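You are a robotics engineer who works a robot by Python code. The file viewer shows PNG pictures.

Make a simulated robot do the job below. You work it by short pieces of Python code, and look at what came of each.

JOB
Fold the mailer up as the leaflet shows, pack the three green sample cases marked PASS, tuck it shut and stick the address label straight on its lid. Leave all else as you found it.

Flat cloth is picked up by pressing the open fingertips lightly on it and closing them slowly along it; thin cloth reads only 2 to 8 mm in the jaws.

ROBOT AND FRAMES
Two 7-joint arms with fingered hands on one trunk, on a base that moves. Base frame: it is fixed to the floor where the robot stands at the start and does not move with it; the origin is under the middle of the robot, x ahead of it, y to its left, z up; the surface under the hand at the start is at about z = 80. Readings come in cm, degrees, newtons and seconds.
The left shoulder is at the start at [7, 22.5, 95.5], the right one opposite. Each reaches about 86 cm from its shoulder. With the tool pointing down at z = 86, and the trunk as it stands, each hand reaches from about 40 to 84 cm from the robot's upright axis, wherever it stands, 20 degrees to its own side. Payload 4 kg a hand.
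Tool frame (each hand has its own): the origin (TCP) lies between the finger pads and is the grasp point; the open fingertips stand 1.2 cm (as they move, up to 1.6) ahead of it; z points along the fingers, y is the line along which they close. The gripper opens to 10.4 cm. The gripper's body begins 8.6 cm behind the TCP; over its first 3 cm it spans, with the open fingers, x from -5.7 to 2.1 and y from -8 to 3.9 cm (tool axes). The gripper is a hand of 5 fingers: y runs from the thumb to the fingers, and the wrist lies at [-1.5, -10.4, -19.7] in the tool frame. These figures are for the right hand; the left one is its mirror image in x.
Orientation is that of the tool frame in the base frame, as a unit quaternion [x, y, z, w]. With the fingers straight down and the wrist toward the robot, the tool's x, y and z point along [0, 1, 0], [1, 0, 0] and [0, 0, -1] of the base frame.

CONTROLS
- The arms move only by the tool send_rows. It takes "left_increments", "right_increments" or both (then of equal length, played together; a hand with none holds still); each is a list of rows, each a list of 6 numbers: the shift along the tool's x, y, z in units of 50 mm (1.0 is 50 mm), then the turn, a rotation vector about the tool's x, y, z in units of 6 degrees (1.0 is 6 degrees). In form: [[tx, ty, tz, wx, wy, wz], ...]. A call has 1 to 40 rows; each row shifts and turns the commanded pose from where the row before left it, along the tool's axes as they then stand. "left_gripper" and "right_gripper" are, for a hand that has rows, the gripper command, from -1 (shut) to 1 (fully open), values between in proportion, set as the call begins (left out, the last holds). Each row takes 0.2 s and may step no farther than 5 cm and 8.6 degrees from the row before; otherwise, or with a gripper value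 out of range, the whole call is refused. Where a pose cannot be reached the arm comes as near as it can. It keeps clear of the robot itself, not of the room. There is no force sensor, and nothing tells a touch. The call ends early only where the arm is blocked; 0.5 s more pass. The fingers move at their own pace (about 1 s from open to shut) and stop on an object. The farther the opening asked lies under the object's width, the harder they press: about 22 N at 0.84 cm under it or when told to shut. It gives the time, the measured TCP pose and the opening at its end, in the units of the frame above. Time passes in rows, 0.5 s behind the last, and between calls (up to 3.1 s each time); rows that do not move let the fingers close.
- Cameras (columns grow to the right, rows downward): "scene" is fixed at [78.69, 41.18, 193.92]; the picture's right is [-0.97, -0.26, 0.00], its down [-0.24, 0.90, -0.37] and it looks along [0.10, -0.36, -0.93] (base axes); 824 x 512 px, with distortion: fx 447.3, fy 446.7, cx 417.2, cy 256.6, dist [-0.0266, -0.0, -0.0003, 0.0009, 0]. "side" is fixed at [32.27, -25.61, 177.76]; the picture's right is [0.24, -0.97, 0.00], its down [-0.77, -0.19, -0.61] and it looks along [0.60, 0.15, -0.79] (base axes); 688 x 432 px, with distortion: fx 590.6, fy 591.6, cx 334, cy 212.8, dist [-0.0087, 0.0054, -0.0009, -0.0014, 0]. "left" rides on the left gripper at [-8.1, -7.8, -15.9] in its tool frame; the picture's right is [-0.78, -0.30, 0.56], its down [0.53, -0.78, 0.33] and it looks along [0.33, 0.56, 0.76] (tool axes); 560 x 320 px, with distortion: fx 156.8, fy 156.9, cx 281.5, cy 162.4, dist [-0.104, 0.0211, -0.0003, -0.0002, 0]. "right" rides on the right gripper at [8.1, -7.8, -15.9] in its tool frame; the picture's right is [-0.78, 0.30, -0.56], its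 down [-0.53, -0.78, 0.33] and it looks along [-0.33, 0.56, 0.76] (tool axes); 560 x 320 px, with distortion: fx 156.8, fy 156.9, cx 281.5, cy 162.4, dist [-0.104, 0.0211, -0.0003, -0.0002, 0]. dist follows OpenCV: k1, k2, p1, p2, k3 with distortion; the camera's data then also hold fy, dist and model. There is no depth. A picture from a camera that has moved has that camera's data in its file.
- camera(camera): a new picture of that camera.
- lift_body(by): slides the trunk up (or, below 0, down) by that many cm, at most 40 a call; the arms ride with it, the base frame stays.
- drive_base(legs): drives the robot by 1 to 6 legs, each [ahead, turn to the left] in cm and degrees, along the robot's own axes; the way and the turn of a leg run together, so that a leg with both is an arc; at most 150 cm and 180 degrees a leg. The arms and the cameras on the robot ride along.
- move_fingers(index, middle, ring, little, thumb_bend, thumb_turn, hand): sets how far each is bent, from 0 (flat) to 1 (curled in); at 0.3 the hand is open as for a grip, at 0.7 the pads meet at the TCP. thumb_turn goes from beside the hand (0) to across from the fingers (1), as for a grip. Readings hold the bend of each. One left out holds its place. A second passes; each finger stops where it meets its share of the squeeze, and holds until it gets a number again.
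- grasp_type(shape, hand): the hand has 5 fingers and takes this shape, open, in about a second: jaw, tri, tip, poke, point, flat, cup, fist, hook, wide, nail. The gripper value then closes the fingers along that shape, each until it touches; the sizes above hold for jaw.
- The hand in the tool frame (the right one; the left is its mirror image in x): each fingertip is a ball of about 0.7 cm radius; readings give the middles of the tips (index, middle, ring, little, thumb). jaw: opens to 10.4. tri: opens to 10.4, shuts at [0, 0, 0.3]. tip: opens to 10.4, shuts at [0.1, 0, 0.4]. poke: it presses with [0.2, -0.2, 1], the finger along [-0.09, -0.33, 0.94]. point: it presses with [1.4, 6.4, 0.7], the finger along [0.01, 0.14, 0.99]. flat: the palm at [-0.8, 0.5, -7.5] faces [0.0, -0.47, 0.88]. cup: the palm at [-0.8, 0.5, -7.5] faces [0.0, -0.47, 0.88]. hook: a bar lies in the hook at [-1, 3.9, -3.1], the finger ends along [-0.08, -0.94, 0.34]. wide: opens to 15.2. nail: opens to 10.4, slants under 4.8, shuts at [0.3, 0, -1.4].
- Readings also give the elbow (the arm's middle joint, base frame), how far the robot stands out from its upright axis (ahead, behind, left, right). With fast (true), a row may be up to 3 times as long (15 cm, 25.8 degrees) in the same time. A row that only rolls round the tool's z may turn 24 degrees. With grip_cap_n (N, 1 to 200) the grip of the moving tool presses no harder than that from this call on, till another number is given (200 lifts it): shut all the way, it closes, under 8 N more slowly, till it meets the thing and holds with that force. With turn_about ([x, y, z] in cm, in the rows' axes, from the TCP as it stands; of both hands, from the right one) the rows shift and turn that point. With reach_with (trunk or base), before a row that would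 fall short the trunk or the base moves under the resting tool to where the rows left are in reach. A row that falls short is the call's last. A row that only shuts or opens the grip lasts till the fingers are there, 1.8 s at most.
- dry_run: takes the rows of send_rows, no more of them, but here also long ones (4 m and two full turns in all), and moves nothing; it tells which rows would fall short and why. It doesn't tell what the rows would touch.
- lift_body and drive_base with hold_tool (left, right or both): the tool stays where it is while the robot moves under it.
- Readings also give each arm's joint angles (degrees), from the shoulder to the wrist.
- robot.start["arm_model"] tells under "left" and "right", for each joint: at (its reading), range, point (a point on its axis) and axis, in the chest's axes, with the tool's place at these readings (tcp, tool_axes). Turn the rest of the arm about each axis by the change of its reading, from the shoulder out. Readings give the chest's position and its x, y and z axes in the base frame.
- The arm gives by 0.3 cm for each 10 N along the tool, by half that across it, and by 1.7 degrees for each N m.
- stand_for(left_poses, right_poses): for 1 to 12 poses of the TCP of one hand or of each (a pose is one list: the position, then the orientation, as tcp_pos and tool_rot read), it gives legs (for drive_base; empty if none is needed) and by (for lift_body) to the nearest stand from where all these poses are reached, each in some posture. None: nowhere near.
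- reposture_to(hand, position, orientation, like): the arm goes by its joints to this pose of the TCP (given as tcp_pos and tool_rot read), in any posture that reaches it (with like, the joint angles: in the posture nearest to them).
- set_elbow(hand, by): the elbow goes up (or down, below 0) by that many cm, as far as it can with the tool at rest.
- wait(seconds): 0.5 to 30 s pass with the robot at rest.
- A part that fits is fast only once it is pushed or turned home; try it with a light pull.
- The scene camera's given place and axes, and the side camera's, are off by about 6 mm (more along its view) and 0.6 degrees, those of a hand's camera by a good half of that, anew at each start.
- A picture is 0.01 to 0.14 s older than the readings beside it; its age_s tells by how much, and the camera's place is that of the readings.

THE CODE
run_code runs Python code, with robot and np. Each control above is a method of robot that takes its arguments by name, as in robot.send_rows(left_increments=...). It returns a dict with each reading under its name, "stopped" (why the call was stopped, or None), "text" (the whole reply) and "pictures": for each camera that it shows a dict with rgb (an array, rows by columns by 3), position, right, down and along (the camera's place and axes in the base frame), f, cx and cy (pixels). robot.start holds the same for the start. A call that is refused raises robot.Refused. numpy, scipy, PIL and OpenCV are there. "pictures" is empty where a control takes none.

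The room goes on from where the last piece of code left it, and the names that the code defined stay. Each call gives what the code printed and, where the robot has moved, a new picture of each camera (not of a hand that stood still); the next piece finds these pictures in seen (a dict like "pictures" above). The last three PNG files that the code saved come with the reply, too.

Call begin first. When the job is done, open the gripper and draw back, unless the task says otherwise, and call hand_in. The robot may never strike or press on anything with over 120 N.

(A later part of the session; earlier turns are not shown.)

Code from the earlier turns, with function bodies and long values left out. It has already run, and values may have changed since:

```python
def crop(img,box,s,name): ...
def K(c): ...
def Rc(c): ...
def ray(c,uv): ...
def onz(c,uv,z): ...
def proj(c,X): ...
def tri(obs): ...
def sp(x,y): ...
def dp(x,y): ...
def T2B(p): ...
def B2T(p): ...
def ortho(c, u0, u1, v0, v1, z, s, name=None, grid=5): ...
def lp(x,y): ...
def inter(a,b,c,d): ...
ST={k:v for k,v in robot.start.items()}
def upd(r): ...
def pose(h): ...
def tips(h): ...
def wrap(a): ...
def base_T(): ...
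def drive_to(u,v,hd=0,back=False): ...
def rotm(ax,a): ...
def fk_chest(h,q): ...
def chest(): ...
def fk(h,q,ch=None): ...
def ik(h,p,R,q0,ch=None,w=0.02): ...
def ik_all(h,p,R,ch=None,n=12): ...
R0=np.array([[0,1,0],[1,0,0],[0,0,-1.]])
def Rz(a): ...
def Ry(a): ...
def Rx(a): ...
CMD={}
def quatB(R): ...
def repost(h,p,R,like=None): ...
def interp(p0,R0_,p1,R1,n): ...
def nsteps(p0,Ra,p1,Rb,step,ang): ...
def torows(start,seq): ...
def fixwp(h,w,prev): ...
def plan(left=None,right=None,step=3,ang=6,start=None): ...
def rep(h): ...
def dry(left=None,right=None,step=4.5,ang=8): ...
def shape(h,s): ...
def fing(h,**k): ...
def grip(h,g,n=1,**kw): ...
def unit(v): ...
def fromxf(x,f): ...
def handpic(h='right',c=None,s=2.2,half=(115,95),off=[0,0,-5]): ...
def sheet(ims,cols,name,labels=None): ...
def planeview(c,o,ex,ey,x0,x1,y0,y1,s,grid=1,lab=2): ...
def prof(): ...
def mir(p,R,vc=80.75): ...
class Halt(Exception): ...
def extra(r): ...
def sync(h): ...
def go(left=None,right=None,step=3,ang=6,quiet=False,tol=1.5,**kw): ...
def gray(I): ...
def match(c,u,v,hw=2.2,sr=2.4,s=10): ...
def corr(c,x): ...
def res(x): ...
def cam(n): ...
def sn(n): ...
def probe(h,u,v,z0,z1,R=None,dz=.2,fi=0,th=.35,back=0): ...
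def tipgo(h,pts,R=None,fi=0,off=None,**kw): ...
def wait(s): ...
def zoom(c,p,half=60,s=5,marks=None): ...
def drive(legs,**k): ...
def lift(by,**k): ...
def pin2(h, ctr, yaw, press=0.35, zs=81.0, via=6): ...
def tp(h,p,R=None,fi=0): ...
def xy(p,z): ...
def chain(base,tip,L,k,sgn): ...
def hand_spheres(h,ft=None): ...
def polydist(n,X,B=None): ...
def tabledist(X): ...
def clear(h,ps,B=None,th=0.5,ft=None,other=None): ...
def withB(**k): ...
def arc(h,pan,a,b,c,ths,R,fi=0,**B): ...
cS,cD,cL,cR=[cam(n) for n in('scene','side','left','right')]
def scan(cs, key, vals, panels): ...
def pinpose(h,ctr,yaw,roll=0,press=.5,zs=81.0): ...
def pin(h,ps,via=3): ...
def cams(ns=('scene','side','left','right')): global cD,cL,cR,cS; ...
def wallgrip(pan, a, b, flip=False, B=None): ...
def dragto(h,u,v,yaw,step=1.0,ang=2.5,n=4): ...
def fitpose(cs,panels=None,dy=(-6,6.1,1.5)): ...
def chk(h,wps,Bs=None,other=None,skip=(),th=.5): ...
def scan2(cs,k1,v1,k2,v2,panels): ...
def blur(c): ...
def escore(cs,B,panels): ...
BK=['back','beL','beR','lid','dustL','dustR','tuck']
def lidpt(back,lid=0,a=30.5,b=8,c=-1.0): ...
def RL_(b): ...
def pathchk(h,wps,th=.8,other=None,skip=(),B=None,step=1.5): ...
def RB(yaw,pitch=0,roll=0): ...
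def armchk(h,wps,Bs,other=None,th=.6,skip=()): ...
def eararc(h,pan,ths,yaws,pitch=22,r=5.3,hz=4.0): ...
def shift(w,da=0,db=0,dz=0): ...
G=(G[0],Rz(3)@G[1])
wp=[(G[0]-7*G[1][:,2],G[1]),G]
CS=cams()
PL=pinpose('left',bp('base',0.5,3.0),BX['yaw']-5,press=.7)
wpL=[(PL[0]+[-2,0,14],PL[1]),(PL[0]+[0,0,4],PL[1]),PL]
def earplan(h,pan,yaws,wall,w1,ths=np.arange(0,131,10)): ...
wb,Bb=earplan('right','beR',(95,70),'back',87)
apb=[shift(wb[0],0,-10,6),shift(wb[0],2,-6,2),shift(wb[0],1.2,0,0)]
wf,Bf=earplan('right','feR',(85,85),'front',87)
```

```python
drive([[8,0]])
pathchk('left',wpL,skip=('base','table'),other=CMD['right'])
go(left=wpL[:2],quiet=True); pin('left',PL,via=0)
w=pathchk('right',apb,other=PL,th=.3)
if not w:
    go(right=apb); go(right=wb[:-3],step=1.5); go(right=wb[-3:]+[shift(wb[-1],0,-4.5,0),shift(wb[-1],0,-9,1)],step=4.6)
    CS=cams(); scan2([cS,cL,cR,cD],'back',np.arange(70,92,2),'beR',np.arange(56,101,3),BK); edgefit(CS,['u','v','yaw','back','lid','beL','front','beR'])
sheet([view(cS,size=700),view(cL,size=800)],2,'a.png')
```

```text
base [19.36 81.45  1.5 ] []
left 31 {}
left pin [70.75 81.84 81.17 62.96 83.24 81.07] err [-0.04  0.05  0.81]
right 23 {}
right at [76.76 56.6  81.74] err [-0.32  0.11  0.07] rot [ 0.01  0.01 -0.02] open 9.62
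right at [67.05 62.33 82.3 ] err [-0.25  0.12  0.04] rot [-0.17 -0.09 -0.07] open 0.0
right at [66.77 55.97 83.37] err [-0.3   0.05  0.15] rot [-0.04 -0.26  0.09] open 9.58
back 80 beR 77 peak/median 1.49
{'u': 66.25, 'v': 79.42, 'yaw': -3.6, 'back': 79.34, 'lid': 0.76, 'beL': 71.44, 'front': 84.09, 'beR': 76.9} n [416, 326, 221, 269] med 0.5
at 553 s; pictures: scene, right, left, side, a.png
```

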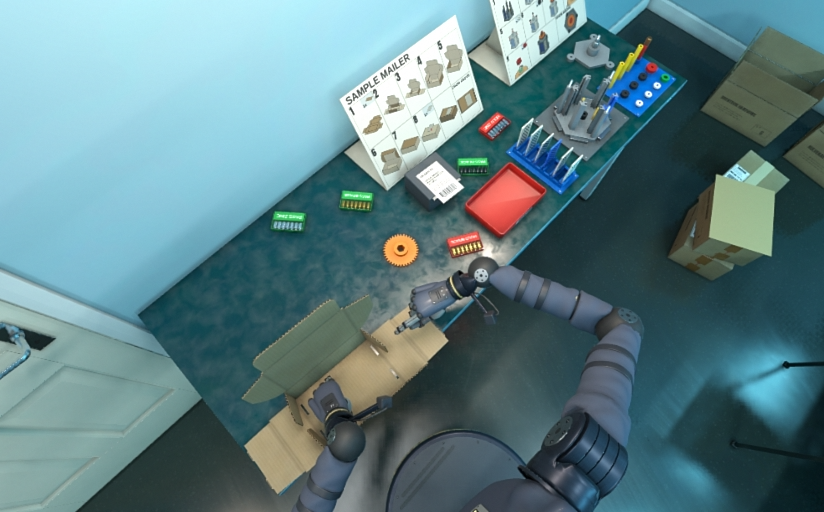

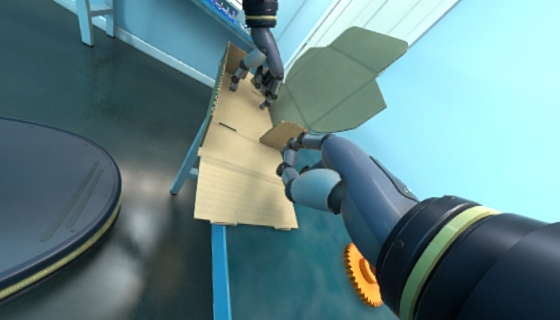

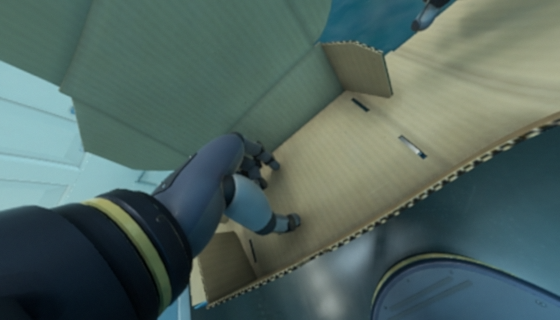

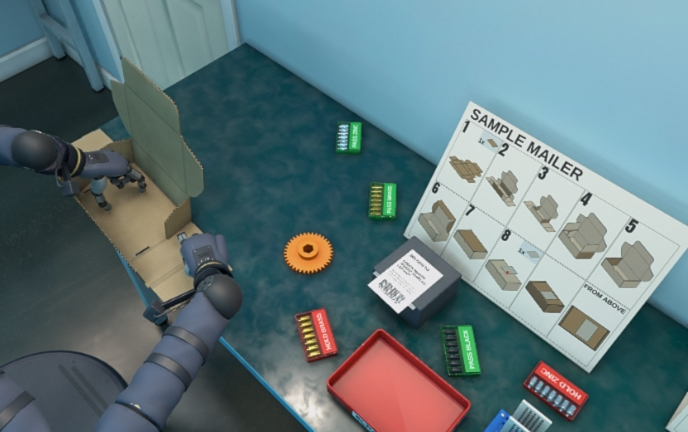

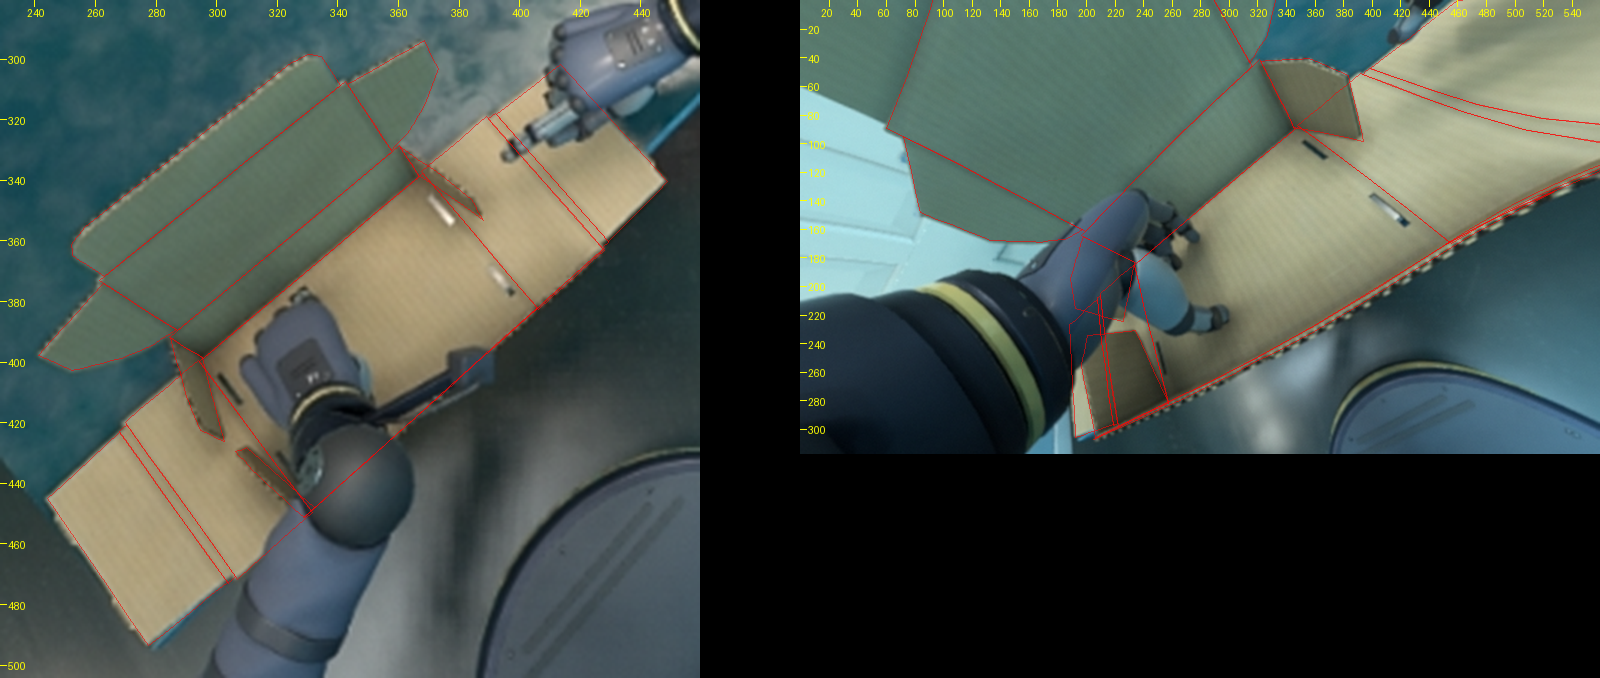

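```python
wf,Bf=earplan('right','feR',(85,85),'front',87); armchk('right',wf,Bf,PL)
ap=[shift(CMD['right'],0,-4,2),shift(wf[0],-2,-5,2),shift(wf[0],-1.2,0,0)]
w=pathchk('right',ap,other=PL,th=.3)
if not w:
    go(right=ap); go(right=wf[:-3],step=1.5); go(right=wf[-3:]+[shift(wf[-1],0,-4.5,0),shift(wf[-1],0,-9,1)],step=4.6)
    CS=cams(); scan2([cS,cL,cR,cD],'front',np.arange(74,92,2),'feR',np.arange(56,101,3),['front','feL','feR']); edgefit(CS,['u','v','yaw','back','lid','beL','front','beR','feR','feL'])
view(cL,size=800).save('a.png')
```

```text
right {('index3', 'feR'): (-0.2, 0), ('index2', 'feR'): (-0.2, 0)}
right 16 {}
right at [55.66 57.76 82.02] err [-0.29  0.14  0.23] rot [-0.11 -0.14  0.04] open 9.58
right at [63.74 62.77 82.43] err [-0.15  0.26  0.25] rot [-0.11 -0.14  0.04] open 0.01
right at [62.49 56.29 83.11] err [-0.24  0.04 -0.03] rot [ 0.04 -0.2  -0.12] open 9.6
front 84 feR 83 peak/median 1.32
{'u': 66.29, 'v': 79.75, 'yaw': -3.4, 'back': 78.48, 'lid': 1.9, 'beL': 75.25, 'front': 83.85, 'beR': 73.27, 'feR': 78.91, 'feL': 84.48} n [384, 360, 254, 245] med 0.51
at 559 s; pictures: scene, right, side, a.png
```

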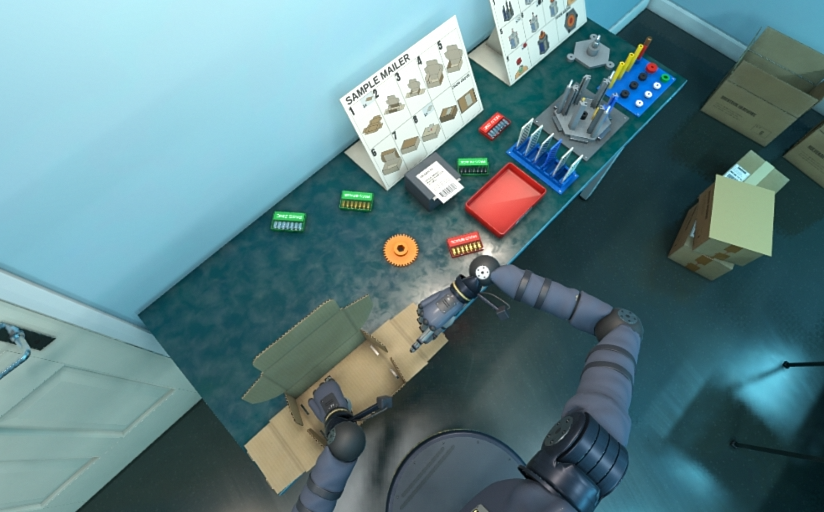

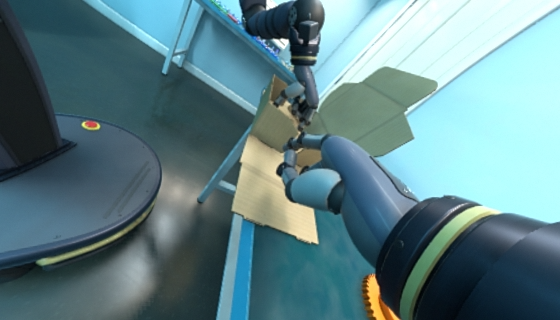

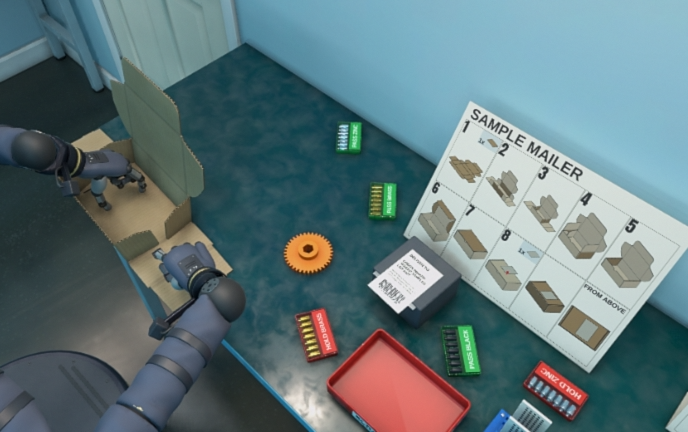

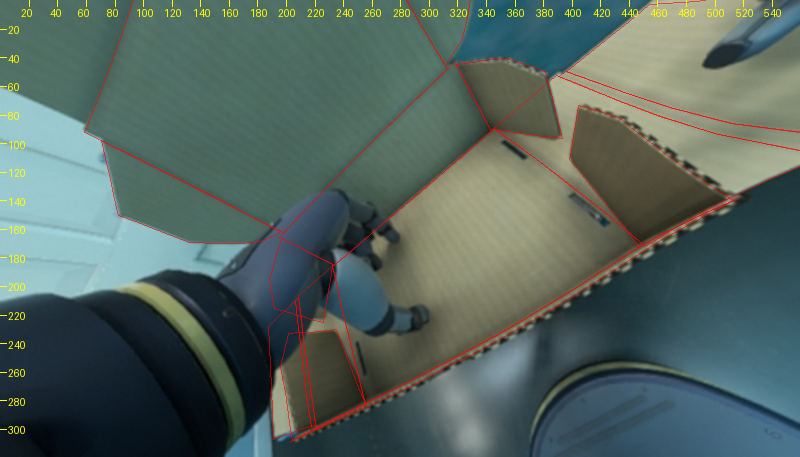

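```python
def sidearc(h,S_,ths,yaws,pitch,a=-6.1,r=5.9,c=-.9):
    s=1 if S_=='L' else -1; Bs=[withB(**{'out'+S_:t,'fe'+S_:max(BX['fe'+S_],t),'be'+S_:max(BX['be'+S_],t)}) for t in ths]
    return [tp(h,bp('out'+S_,a,s*(11.65+r),c,B),RB(y,p)) for B,y,p in zip(Bs,yaws,pitch)],Bs
ths=np.arange(0,91,10)
ws,Bs=sidearc('right','R',ths,np.linspace(15,45,10),np.linspace(35,22,10)); armchk('right',ws,Bs,PL)
ap=[shift(CMD['right'],-6,-3,4),shift(ws[0],-5,0,6),shift(ws[0],-4,0,-1.6),shift(ws[0],0,0,-1.6)]
w=pathchk('right',ap,other=PL,th=.2)
dry(right=ap+ws[::3])
```

```text
right {('index3', 'outR'): (-0.8, 2), ('index2', 'outR'): (-0.8, 2), ('index3', 'rimR'): (-0.7, 3), ('index2', 'rimR'): (-0.7, 3), ('index3', 'table'): (0.5, 0), ('index3', 'inR'): (-0.1, 4), ('index2', 'inR'): (-0.3, 4), ('index3', 'feR'): (0.5, 9)}
right 30 {}
every row is in reach
right fingertips at the last pose, as now bent (base frame): [[85.2, 28.9, 86.3], [77.2, 24.8, 89.0], [77.0, 23.2, 89.4], [77.1, 22.0, 89.8], [81.2, 28.5, 87.6]]
at 559 s; pictures: scene, side
```

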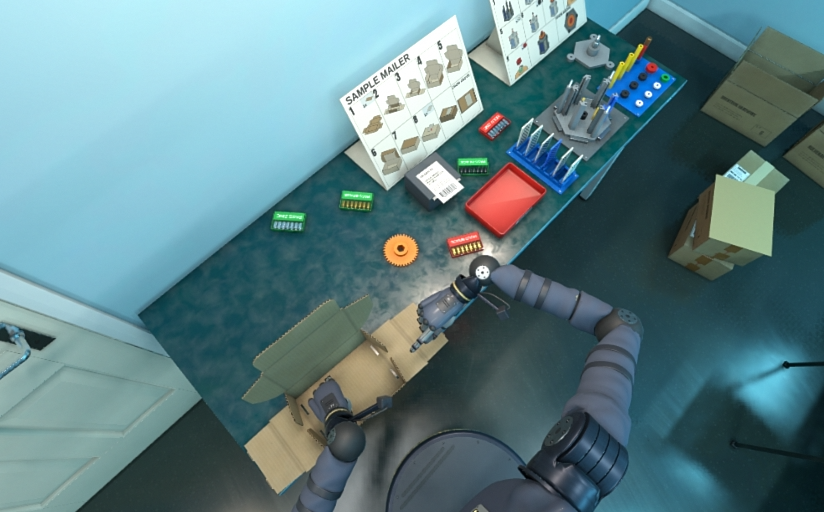

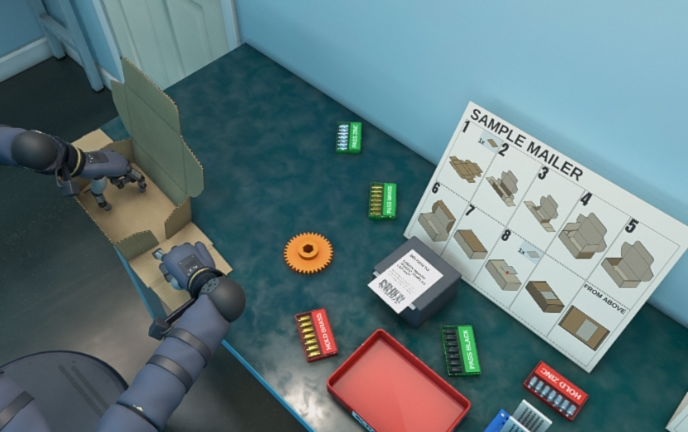

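```python
ths=np.array([0,10,20,30,40,50,60,70,80,88])
ws,Bs=sidearc('right','R',ths,np.interp(ths,[0,40,88],[5,10,45]),np.interp(ths,[0,40,88],[48,45,25]),r=5.7); armchk('right',ws,Bs,PL)
ap=[shift(CMD['right'],-6,-3,4),shift(ws[0],-5,0,6),shift(ws[0],-4,0,-1.4),shift(ws[0],0,0,-1.4)]
w=pathchk('right',ap,other=PL,th=.1)
go(right=ap); go(right=ws,step=1.2)
BX.update(outR=88,feR=89,beR=89)
CS=cams(); edgefit(CS,['u','v','yaw','back','lid','front','beR','feR','outR','rimR'])
sheet([view(cS,size=700),view(cL,size=800)],2,'a.png')
```

```text
right {('index3', 'outR'): (-0.6, 0), ('index2', 'outR'): (-0.6, 0), ('index3', 'rimR'): (0.0, 4), ('index2', 'rimR'): (0.0, 4), ('index3', 'table'): (0.5, 0), ('index3', 'inR'): (0.5, 5), ('index2', 'inR'): (0.5, 5)}
right 31 {}
right hand would fall short: row 17 (row 17: the arm would meet the robot's body; short by 0.6 cm and 4.0 degrees; another posture of the arm reaches the last pose; with reach_with the robot looks for a place from which the rows are in reach)
right fingertips at the last pose, as now bent (base frame): [[82.5, 24.9, 78.1], [73.4, 27.0, 76.8], [72.2, 26.0, 76.9], [71.4, 25.1, 77.2], [79.0, 27.2, 77.5]]
Traceback (most recent call last):
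  File "code61", line 6, in <module>
    go(right=ap); go(right=ws,step=1.2)
    ~~^^^^^^^^^^
  File "code16", line 12, in go
    if not d['text'].startswith('every row is in reach'): print(d['text']); raise Halt('dry run')
                                                                            ^^^^^^^^^^^^^^^^^^^^^
Halt: dry run
at 559 s; pictures: scene, side
```

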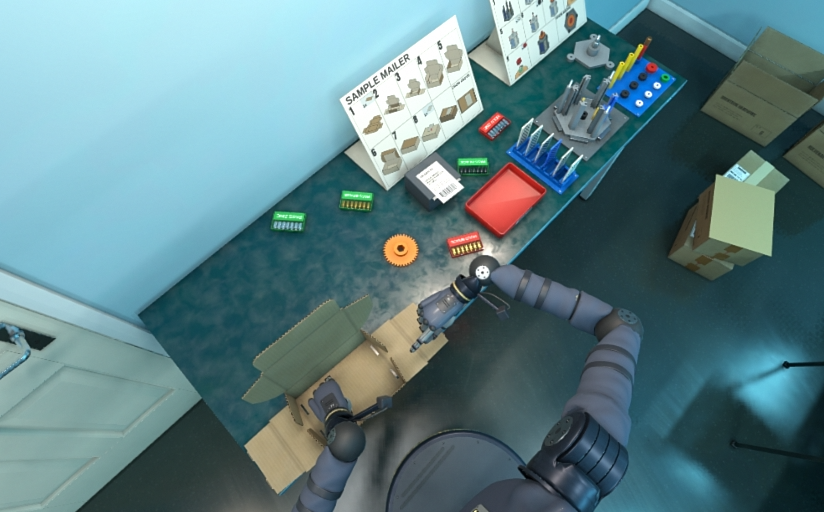

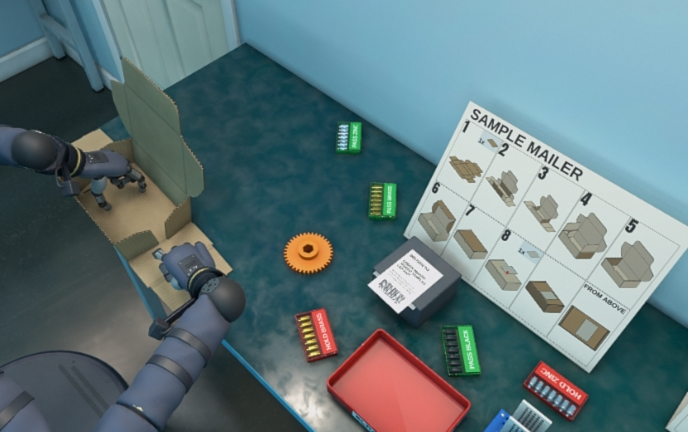

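```python
ws,Bs=sidearc('right','R',ths,np.interp(ths,[0,40,88],[16,20,45]),np.interp(ths,[0,40,88],[44,44,25]),r=5.6); armchk('right',ws,Bs,PL)
ap=[shift(CMD['right'],-6,-3,4),shift(ws[0],-3.3,-.8,6),shift(ws[0],-3.3,-.8,-1.5),shift(ws[0],0,0,-1.5)]
w=pathchk('right',ap,other=PL,th=.1)
go(right=ap); go(right=ws,step=1.2)
BX.update(outR=88,feR=89,beR=89)
CS=cams(); edgefit(CS,['u','v','yaw','back','lid','front','beR','feR','outR','rimR'])
sheet([view(cS,size=700),view(cL,size=800)],2,'a.png')
```

```text
right {('index3', 'outR'): (-0.8, 0), ('index2', 'outR'): (-0.8, 0), ('index3', 'rimR'): (-0.1, 3), ('index2', 'rimR'): (-0.1, 3), ('index3', 'table'): (0.5, 0), ('index2', 'inR'): (0.4, 5), ('index3', 'inR'): (0.5, 5)}
right 29 {}
right at [54.8  60.64 73.56] err [-0.33  0.17  0.02] rot [ 0.08 -0.39  0.17] open 9.6
right at [55.94 62.47 83.37] err [-0.27 -0.05  0.17] rot [-0.07  0.01 -0.14] open 9.6
{'u': 66.28, 'v': 79.65, 'yaw': -3.54, 'back': 74.08, 'lid': 2.51, 'front': 83.05, 'beR': 89.75, 'feR': 89.28, 'outR': 92.0, 'rimR': -11.15} n [448, 278, 214, 182] med 0.51
at 567 s; pictures: scene, right, side, a.png
```

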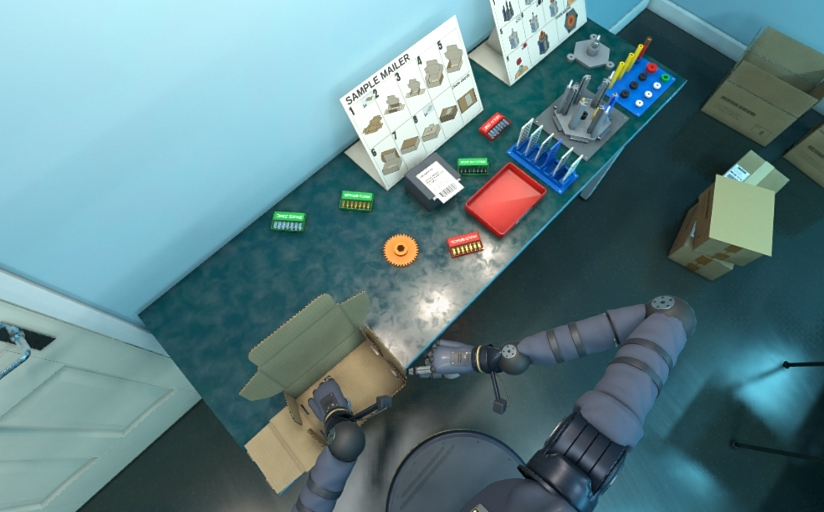

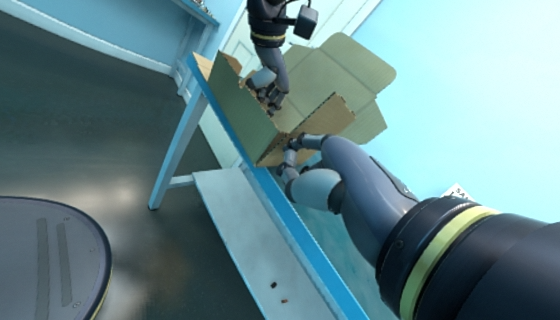

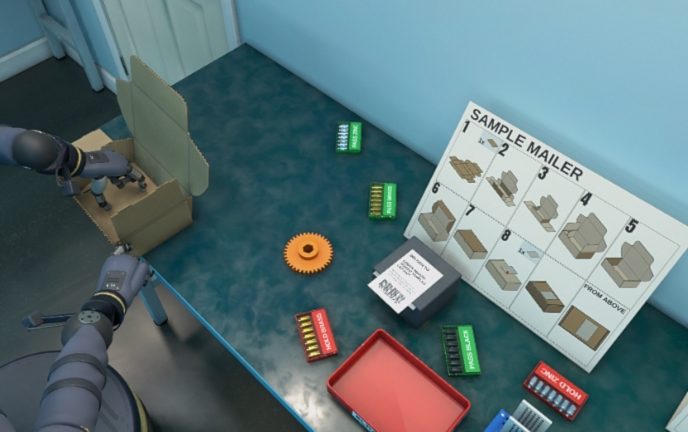

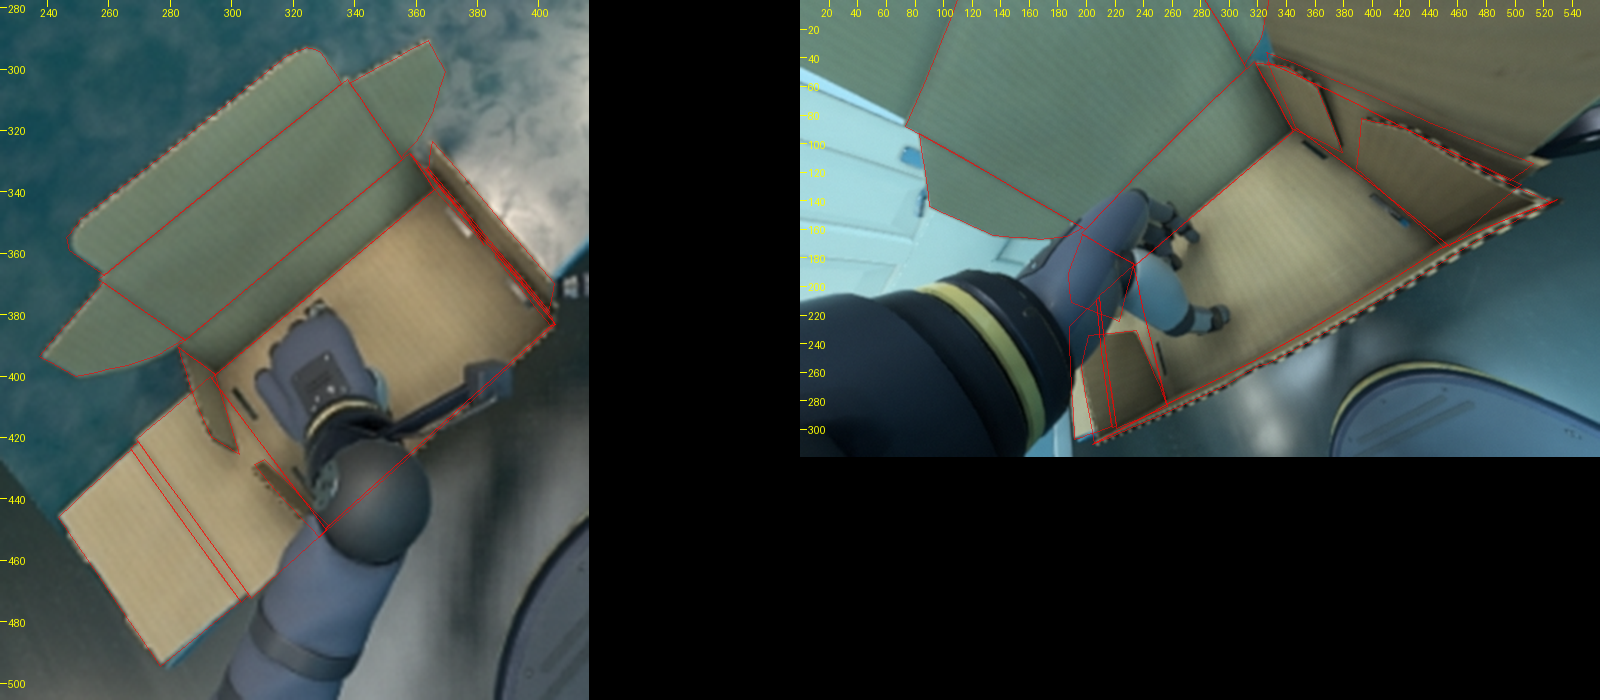

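```python
BX.update(outR=88,rimR=0,inR=0)
def rollB(S_,ph,out=90,**k): return withB(**{'out'+S_:out,'rim'+S_:ph/2,'in'+S_:ph/2},**k)
def rollarc(h,S_,phs,yaws,pitch,a=-1.5,r=5.3,c=-.85,out=89):
    s=1 if S_=='L' else -1; Bs=[rollB(S_,p,out,back=max(BX['back'],min(90,70+p/4))) for p in phs]
    return [tp(h,bp('in'+S_,a,s*(19.6+r),c,B),RB(y,p)) for B,y,p in zip(Bs,yaws,pitch)],Bs
phs=np.arange(0,101,10)
wr,Br=rollarc('right','R',phs,np.interp(phs,[0,100],[70,80]),np.interp(phs,[0,30,100],[25,20,-12])); armchk('right',wr,Br,PL,th=1.2)
print([ {k:v for k,v in clear('left',PL,B,th=2).items() if k[1][-1]=='R'} for B in Br[::2]])
mid=tp('right',bp('outR',-3,-17.5,-.9),RB(55,25))
pathchk('right',[mid,wr[0]],other=PL,th=.5)
dry(right=[mid]+wr)
```

```text
right {('index3', 'inR'): (0.0, 0)}
[{}, {}, {}, {}, {}, {}]
right 9 {('index3', 'outR'): (0.0, 3), ('index3', 'rimR'): (0.0, 3), ('index3', 'inR'): (-0.2, 7)}
every row is in reach
right fingertips at the last pose, as now bent (base frame): [[92.6, 32.0, 88.1], [90.5, 26.3, 95.2], [91.4, 25.1, 95.8], [92.4, 24.4, 96.2], [90.6, 30.5, 91.4]]
at 567 s; pictures: scene, side
```

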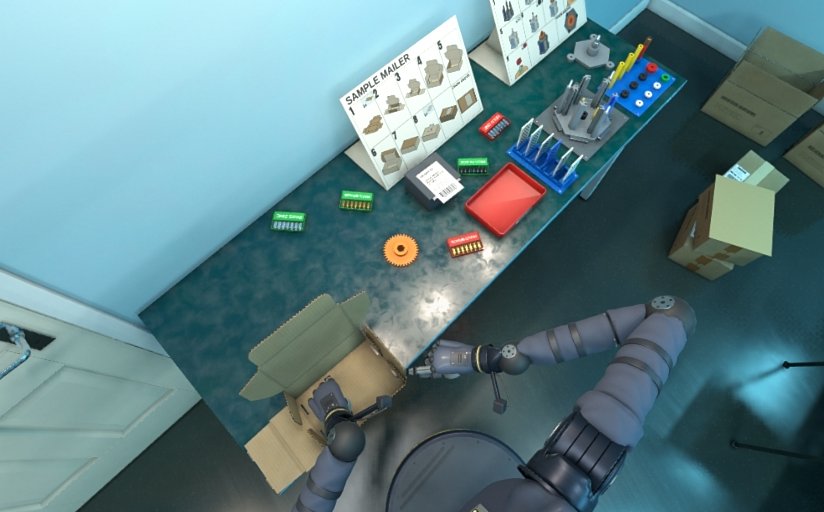

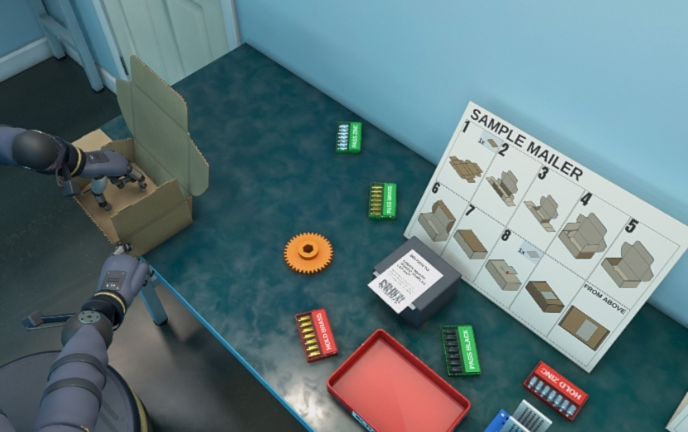

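```python
go(right=[shift(mid,0,-.3,0),shift(wr[0],0,-.4,0)],step=1.2); go(right=wr[1:7],step=1.0)
BX.update(outR=89,rimR=30,inR=30)
CS=cams(); edgefit(CS,['u','v','yaw','back','lid','front','outR','rimR','inR'])
sheet([view(cD,size=600,over=False),view(cL,size=900)],2,'a.png')
```

```text
right at [62.61 60.94 91.01] err [-0.39  0.01  0.07] rot [ 0.1  -0.05 -0.07] open 0.0
right at [63.44 66.13 91.17] err [-0.35 -0.03  0.21] rot [ 0.08  0.15 -0.19] open 0.0
{'u': 66.37, 'v': 79.39, 'yaw': -3.31, 'back': 74.57, 'lid': 2.38, 'front': 80.06, 'outR': 91.51, 'rimR': 32.87, 'inR': 19.38} n [397, 222, 217, 227] med 0.52
at 572 s; pictures: scene, right, side, a.png
```

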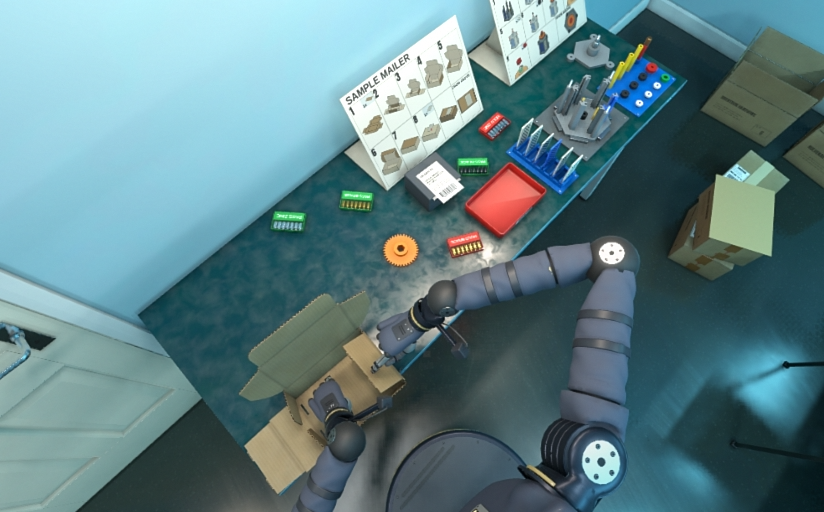

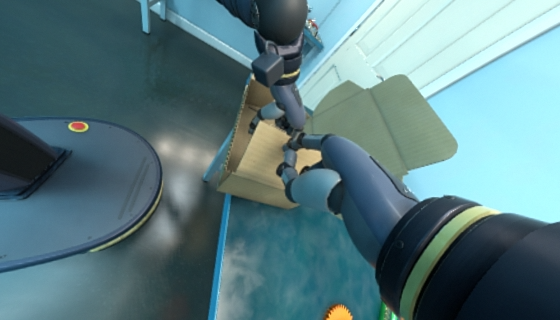

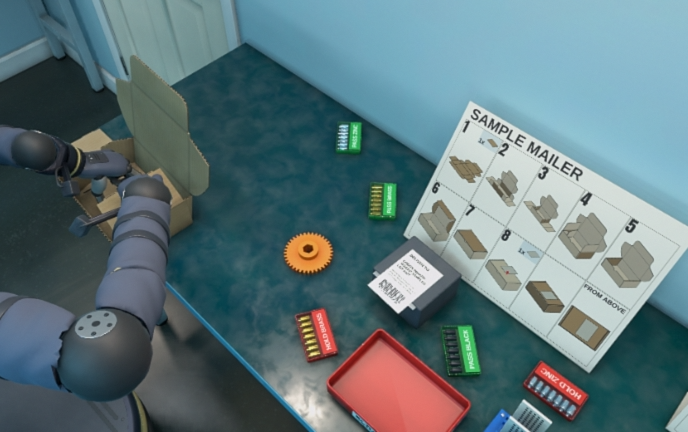

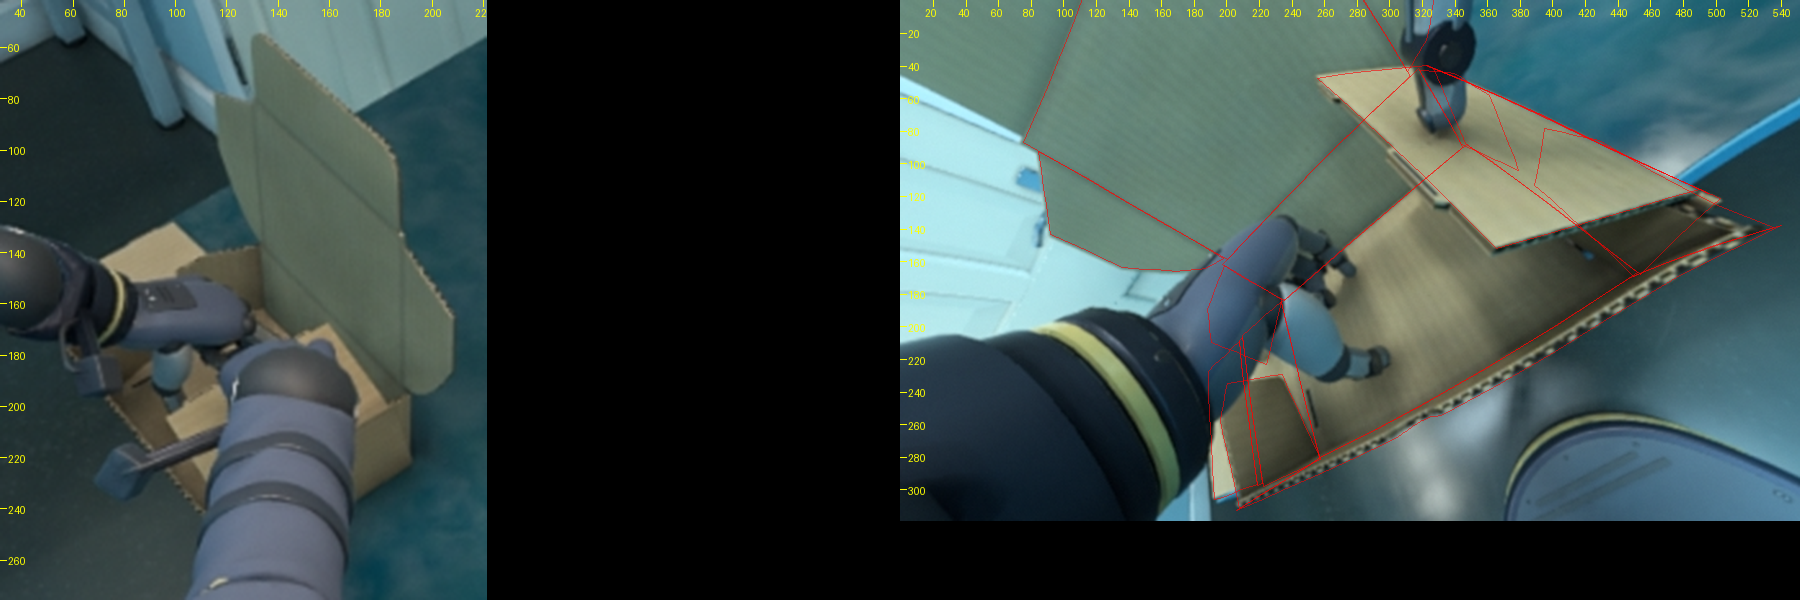

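```python
go(right=wr[7:],step=.8)
BX.update(outR=88,rimR=50,inR=48)
CS=cams(); edgefit(CS,['u','v','yaw','back','lid','front','outR','rimR','inR'])
sheet([view(cD,size=600,over=False),view(cL,size=900,over=False)],2,'a.png')
```

```text
right at [64.12 67.76 89.43] err [-0.23  0.06  0.12] rot [ 0.11  0.02 -0.26] open 0.0
{'u': 66.36, 'v': 79.59, 'yaw': -3.31, 'back': 75.39, 'lid': 2.78, 'front': 81.78, 'outR': 86.09, 'rimR': 73.69, 'inR': 20.48} n [328, 161, 162, 156] med 0.48
at 573 s; pictures: scene, right, side, a.png
```

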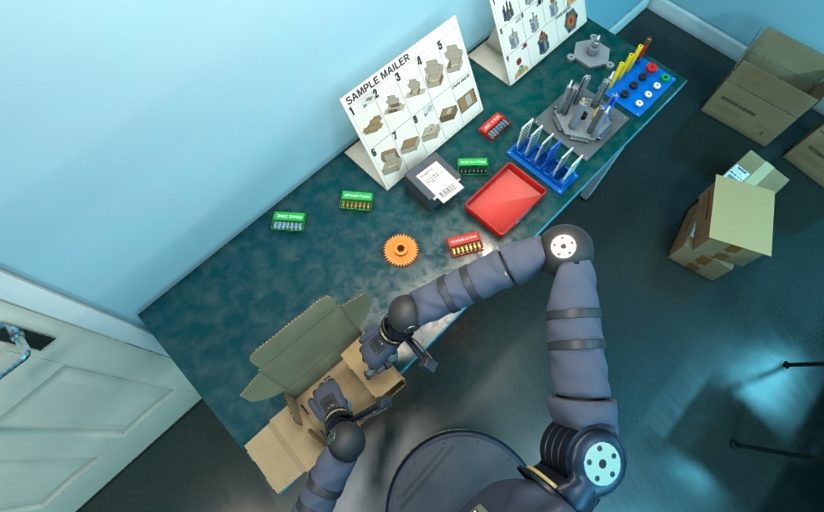

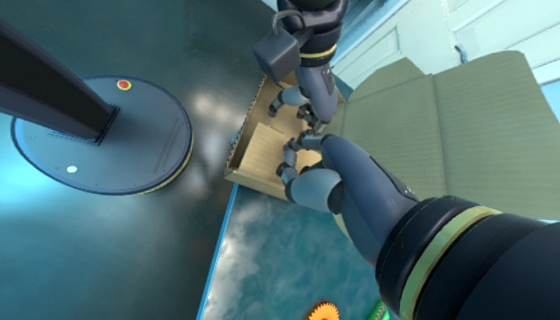

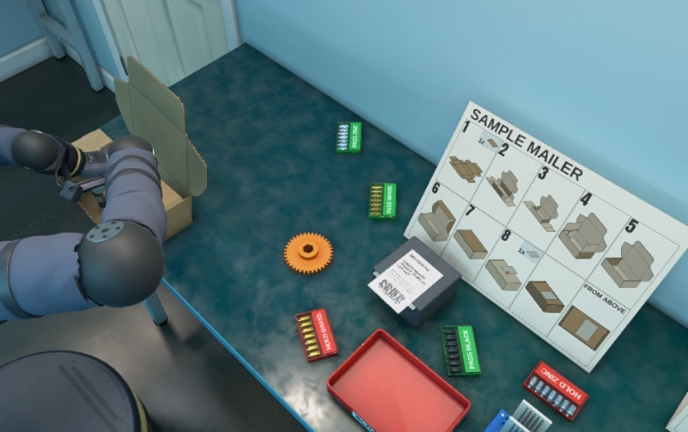

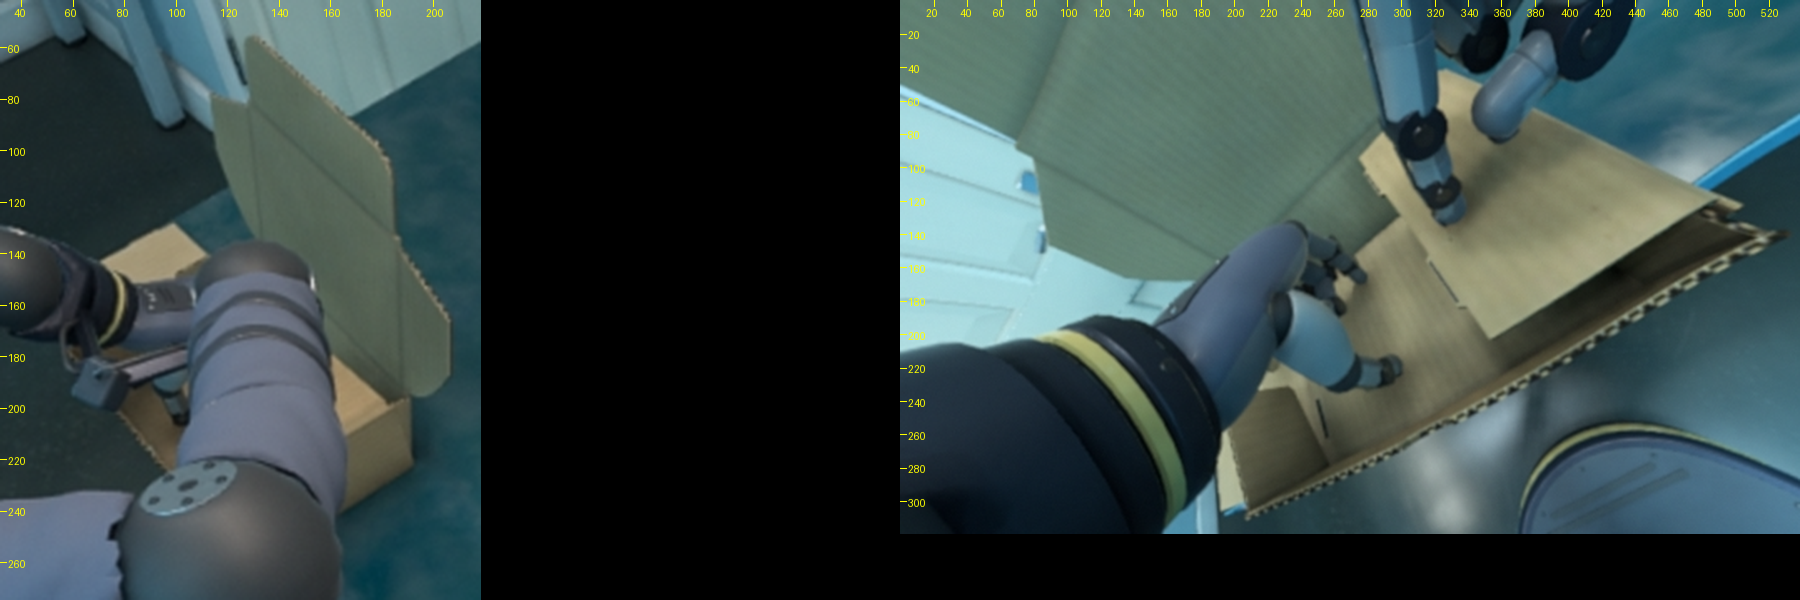

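```python
go(right=[shift(CMD['right'],0,-1,4.5),shift(CMD['right'],0,-5,9),shift(CMD['right'],-2,-12,11)],step=4.6)
shape('right','jaw'); grip('right',0.1,n=5); print(ST['right_fingertips'])
CS=cams()
def scanroll(cs,S_,outs,phs):
    rs=[(escore(cs,rollB(S_,p,o),['out'+S_,'in'+S_]),o,p) for o in outs for p in phs]; s,o,p=max(rs)
    BX.update({'out'+S_:float(o),'rim'+S_:p/2,'in'+S_:p/2}); print('out',o,'phi',p,'peak/med %.2f'%(s/np.median([r[0] for r in rs])))
scanroll(CS,'R',np.arange(36,92,2),np.arange(20,110,4))
BX.update(feR=80,beR=77)
edgefit(CS,['u','v','yaw','back','lid','front','outR','rimR','inR','feR','beR'])
sheet([view(cD,size=600),view(cL,size=900)],2,'a.png')
```

```text
right at [ 61.49  56.   100.28] err [-0.17  0.16 -0.03] rot [ 0.    0.   -0.26] open 9.58
[[0.61, 3.47, 0.46], [-1.17, 3.63, 0.32], [-2.64, 3.64, -0.03], [-4.25, 3.86, -1.2], [0.01, -3.55, 0.21]]
out 64 phi 48 peak/med 1.65
{'u': 66.27, 'v': 79.72, 'yaw': -3.58, 'back': 76.87, 'lid': 0.32, 'front': 82.02, 'outR': 63.87, 'rimR': 3.83, 'inR': 47.08, 'feR': 74.98, 'beR': 77.23} n [450, 165, 193, 244] med 0.51
at 578 s; pictures: scene, right, side, a.png
```

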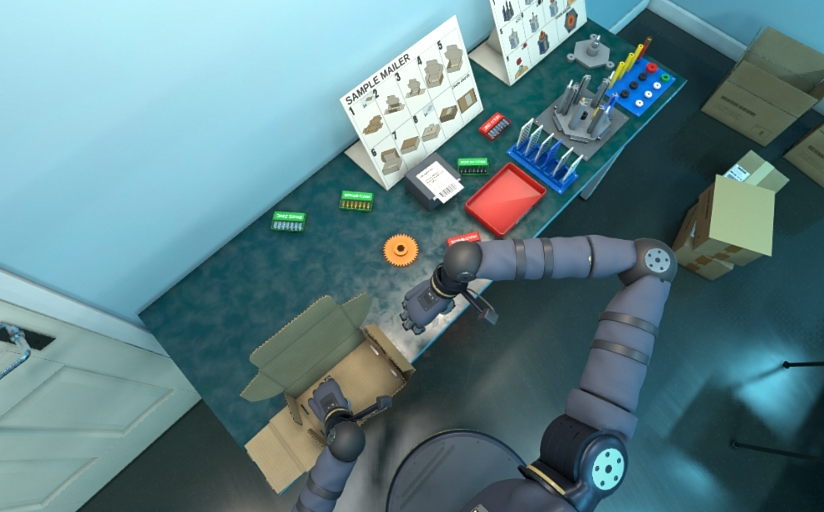

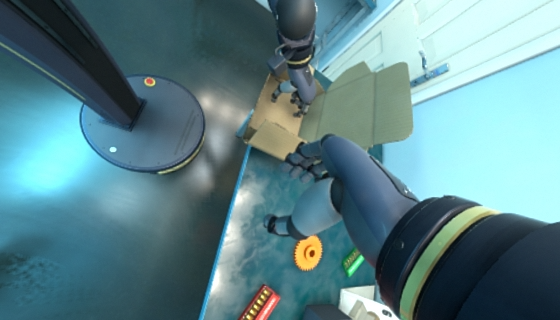

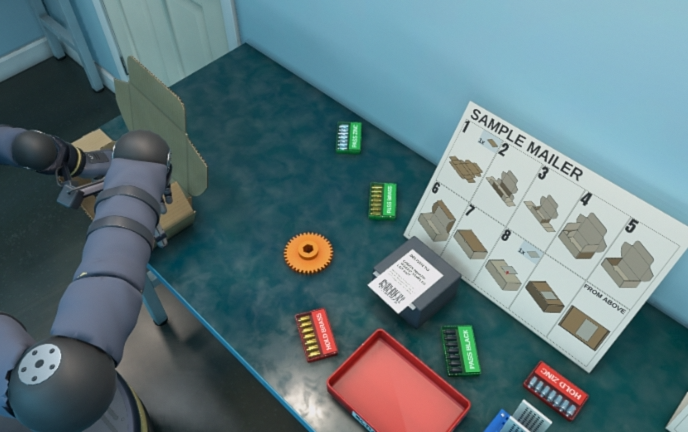

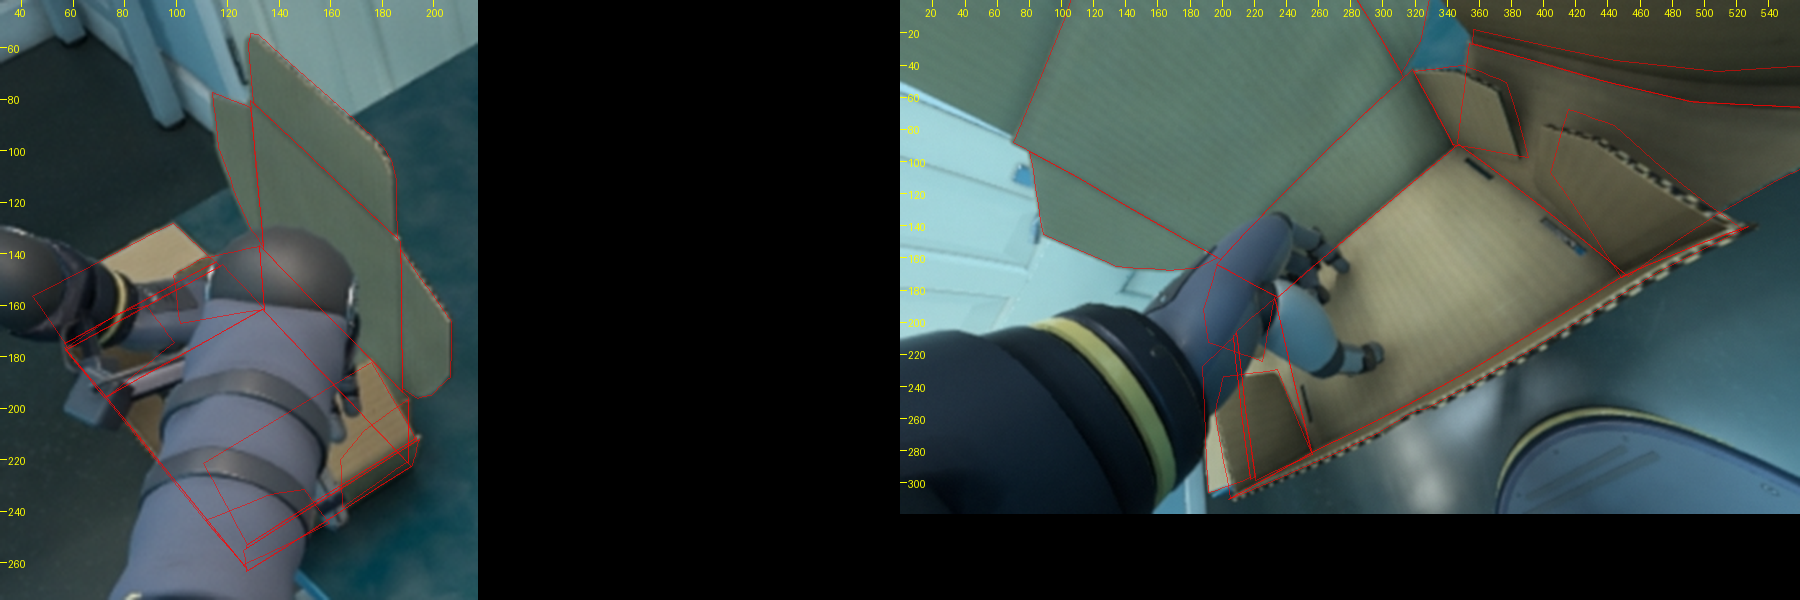

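```python
BX.update(rimR=25,inR=25,feR=86,beR=82)
def jawplan(h,S_,o0,p0,a=-1.9):
    s=1 if S_=='L' else -1; wp=[];Bs=[]
    for o,p,pit in((o0,p0,20),((o0+89)/2,p0,20),(89,p0,18),(89,(p0+90)/2,16),(89,90,14),(89,100,8),(89,110,3),(89,120,0)):
        B=rollB(S_,p,o,**{'fe'+S_:max(o,BX['fe'+S_]),'be'+S_:max(o,BX['be'+S_]),'back':max(BX['back'],min(88,60+p/4))}); w=tp(h,bp('in'+S_,a,s*(19.6+5.5),-.85,B),RB(-90*s,pit))
        if p>=90:  # keep the thumb on the outer wall
            Rb,tb=ptf('base'); th=(w[0]+w[1]@np.array(ST[h+'_fingertips'][4])-tb)@Rb; w=shift(w,0,s*12.55-th[1],0)
        wp.append(w);Bs.append(B)
    return wp,Bs
wj,Bj=jawplan('right','R',64,50)
def loc(p): Rb,tb=ptf('base'); return (np.array(p)-tb)@Rb
for w,B in zip(wj,Bj):
    ft=w[0]+np.array(ST['right_fingertips'])@w[1].T; print(loc(ft[0]),loc(ft[4]),clear('right',w,B,th=.3,other=PL))
ap=[shift(wj[0],0,-3,4),shift(wj[0],0,-1.5,.5)]
pathchk('right',ap,other=PL); dry(right=ap+wj)
```

```text
[ -1.9  -13.36  12.59] [ -1.3  -20.04  10.43] {('middle2', 'inR'): 0.2, ('ring3', 'inR'): 0.3, ('middle3', 'inR'): 0.0, ('index3', 'inR'): 0.0}
[ -1.9  -10.59  12.66] [ -1.3  -17.28  10.5 ] {('middle3', 'inR'): 0.1, ('index3', 'inR'): 0.1}
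[-1.9  -7.88 12.13] [ -1.3  -14.63  10.2 ] {('middle3', 'inR'): 0.1, ('index3', 'inR'): 0.0}
[-1.9  -6.53 10.59] [ -1.3  -13.34   8.89] {('middle3', 'inR'): 0.2, ('index3', 'inR'): 0.0}
[-1.9  -5.68  8.68] [ -1.3  -12.55   7.23] {('thumb3', 'outR'): -0.1, ('thumb3', 'rimR'): -0.1, ('middle3', 'inR'): 0.2, ('index3', 'inR'): 0.0}
[-1.9  -5.56  7.67] [ -1.3  -12.55   6.94] {('thumb3', 'outR'): -0.1, ('thumb3', 'rimR'): -0.0, ('middle3', 'inR'): 0.2, ('index3', 'inR'): 0.1}
[-1.9  -5.53  6.65] [ -1.3  -12.55   6.54] {('thumb3', 'outR'): -0.1, ('thumb3', 'rimR'): 0.2, ('middle3', 'inR'): 0.3, ('index3', 'inR'): 0.1}
[-1.9  -5.53  5.66] [ -1.3  -12.55   5.91] {('thumb3', 'outR'): -0.1, ('index3', 'inR'): 0.2}
right 10 {}
every row is in reach
right fingertips at the last pose, as now bent (base frame): [[92.5, 32.5, 86.2], [94.0, 31.7, 86.2], [95.3, 30.8, 86.6], [96.7, 30.0, 87.8], [89.1, 26.3, 86.2]]
at 578 s; pictures: scene, side
```

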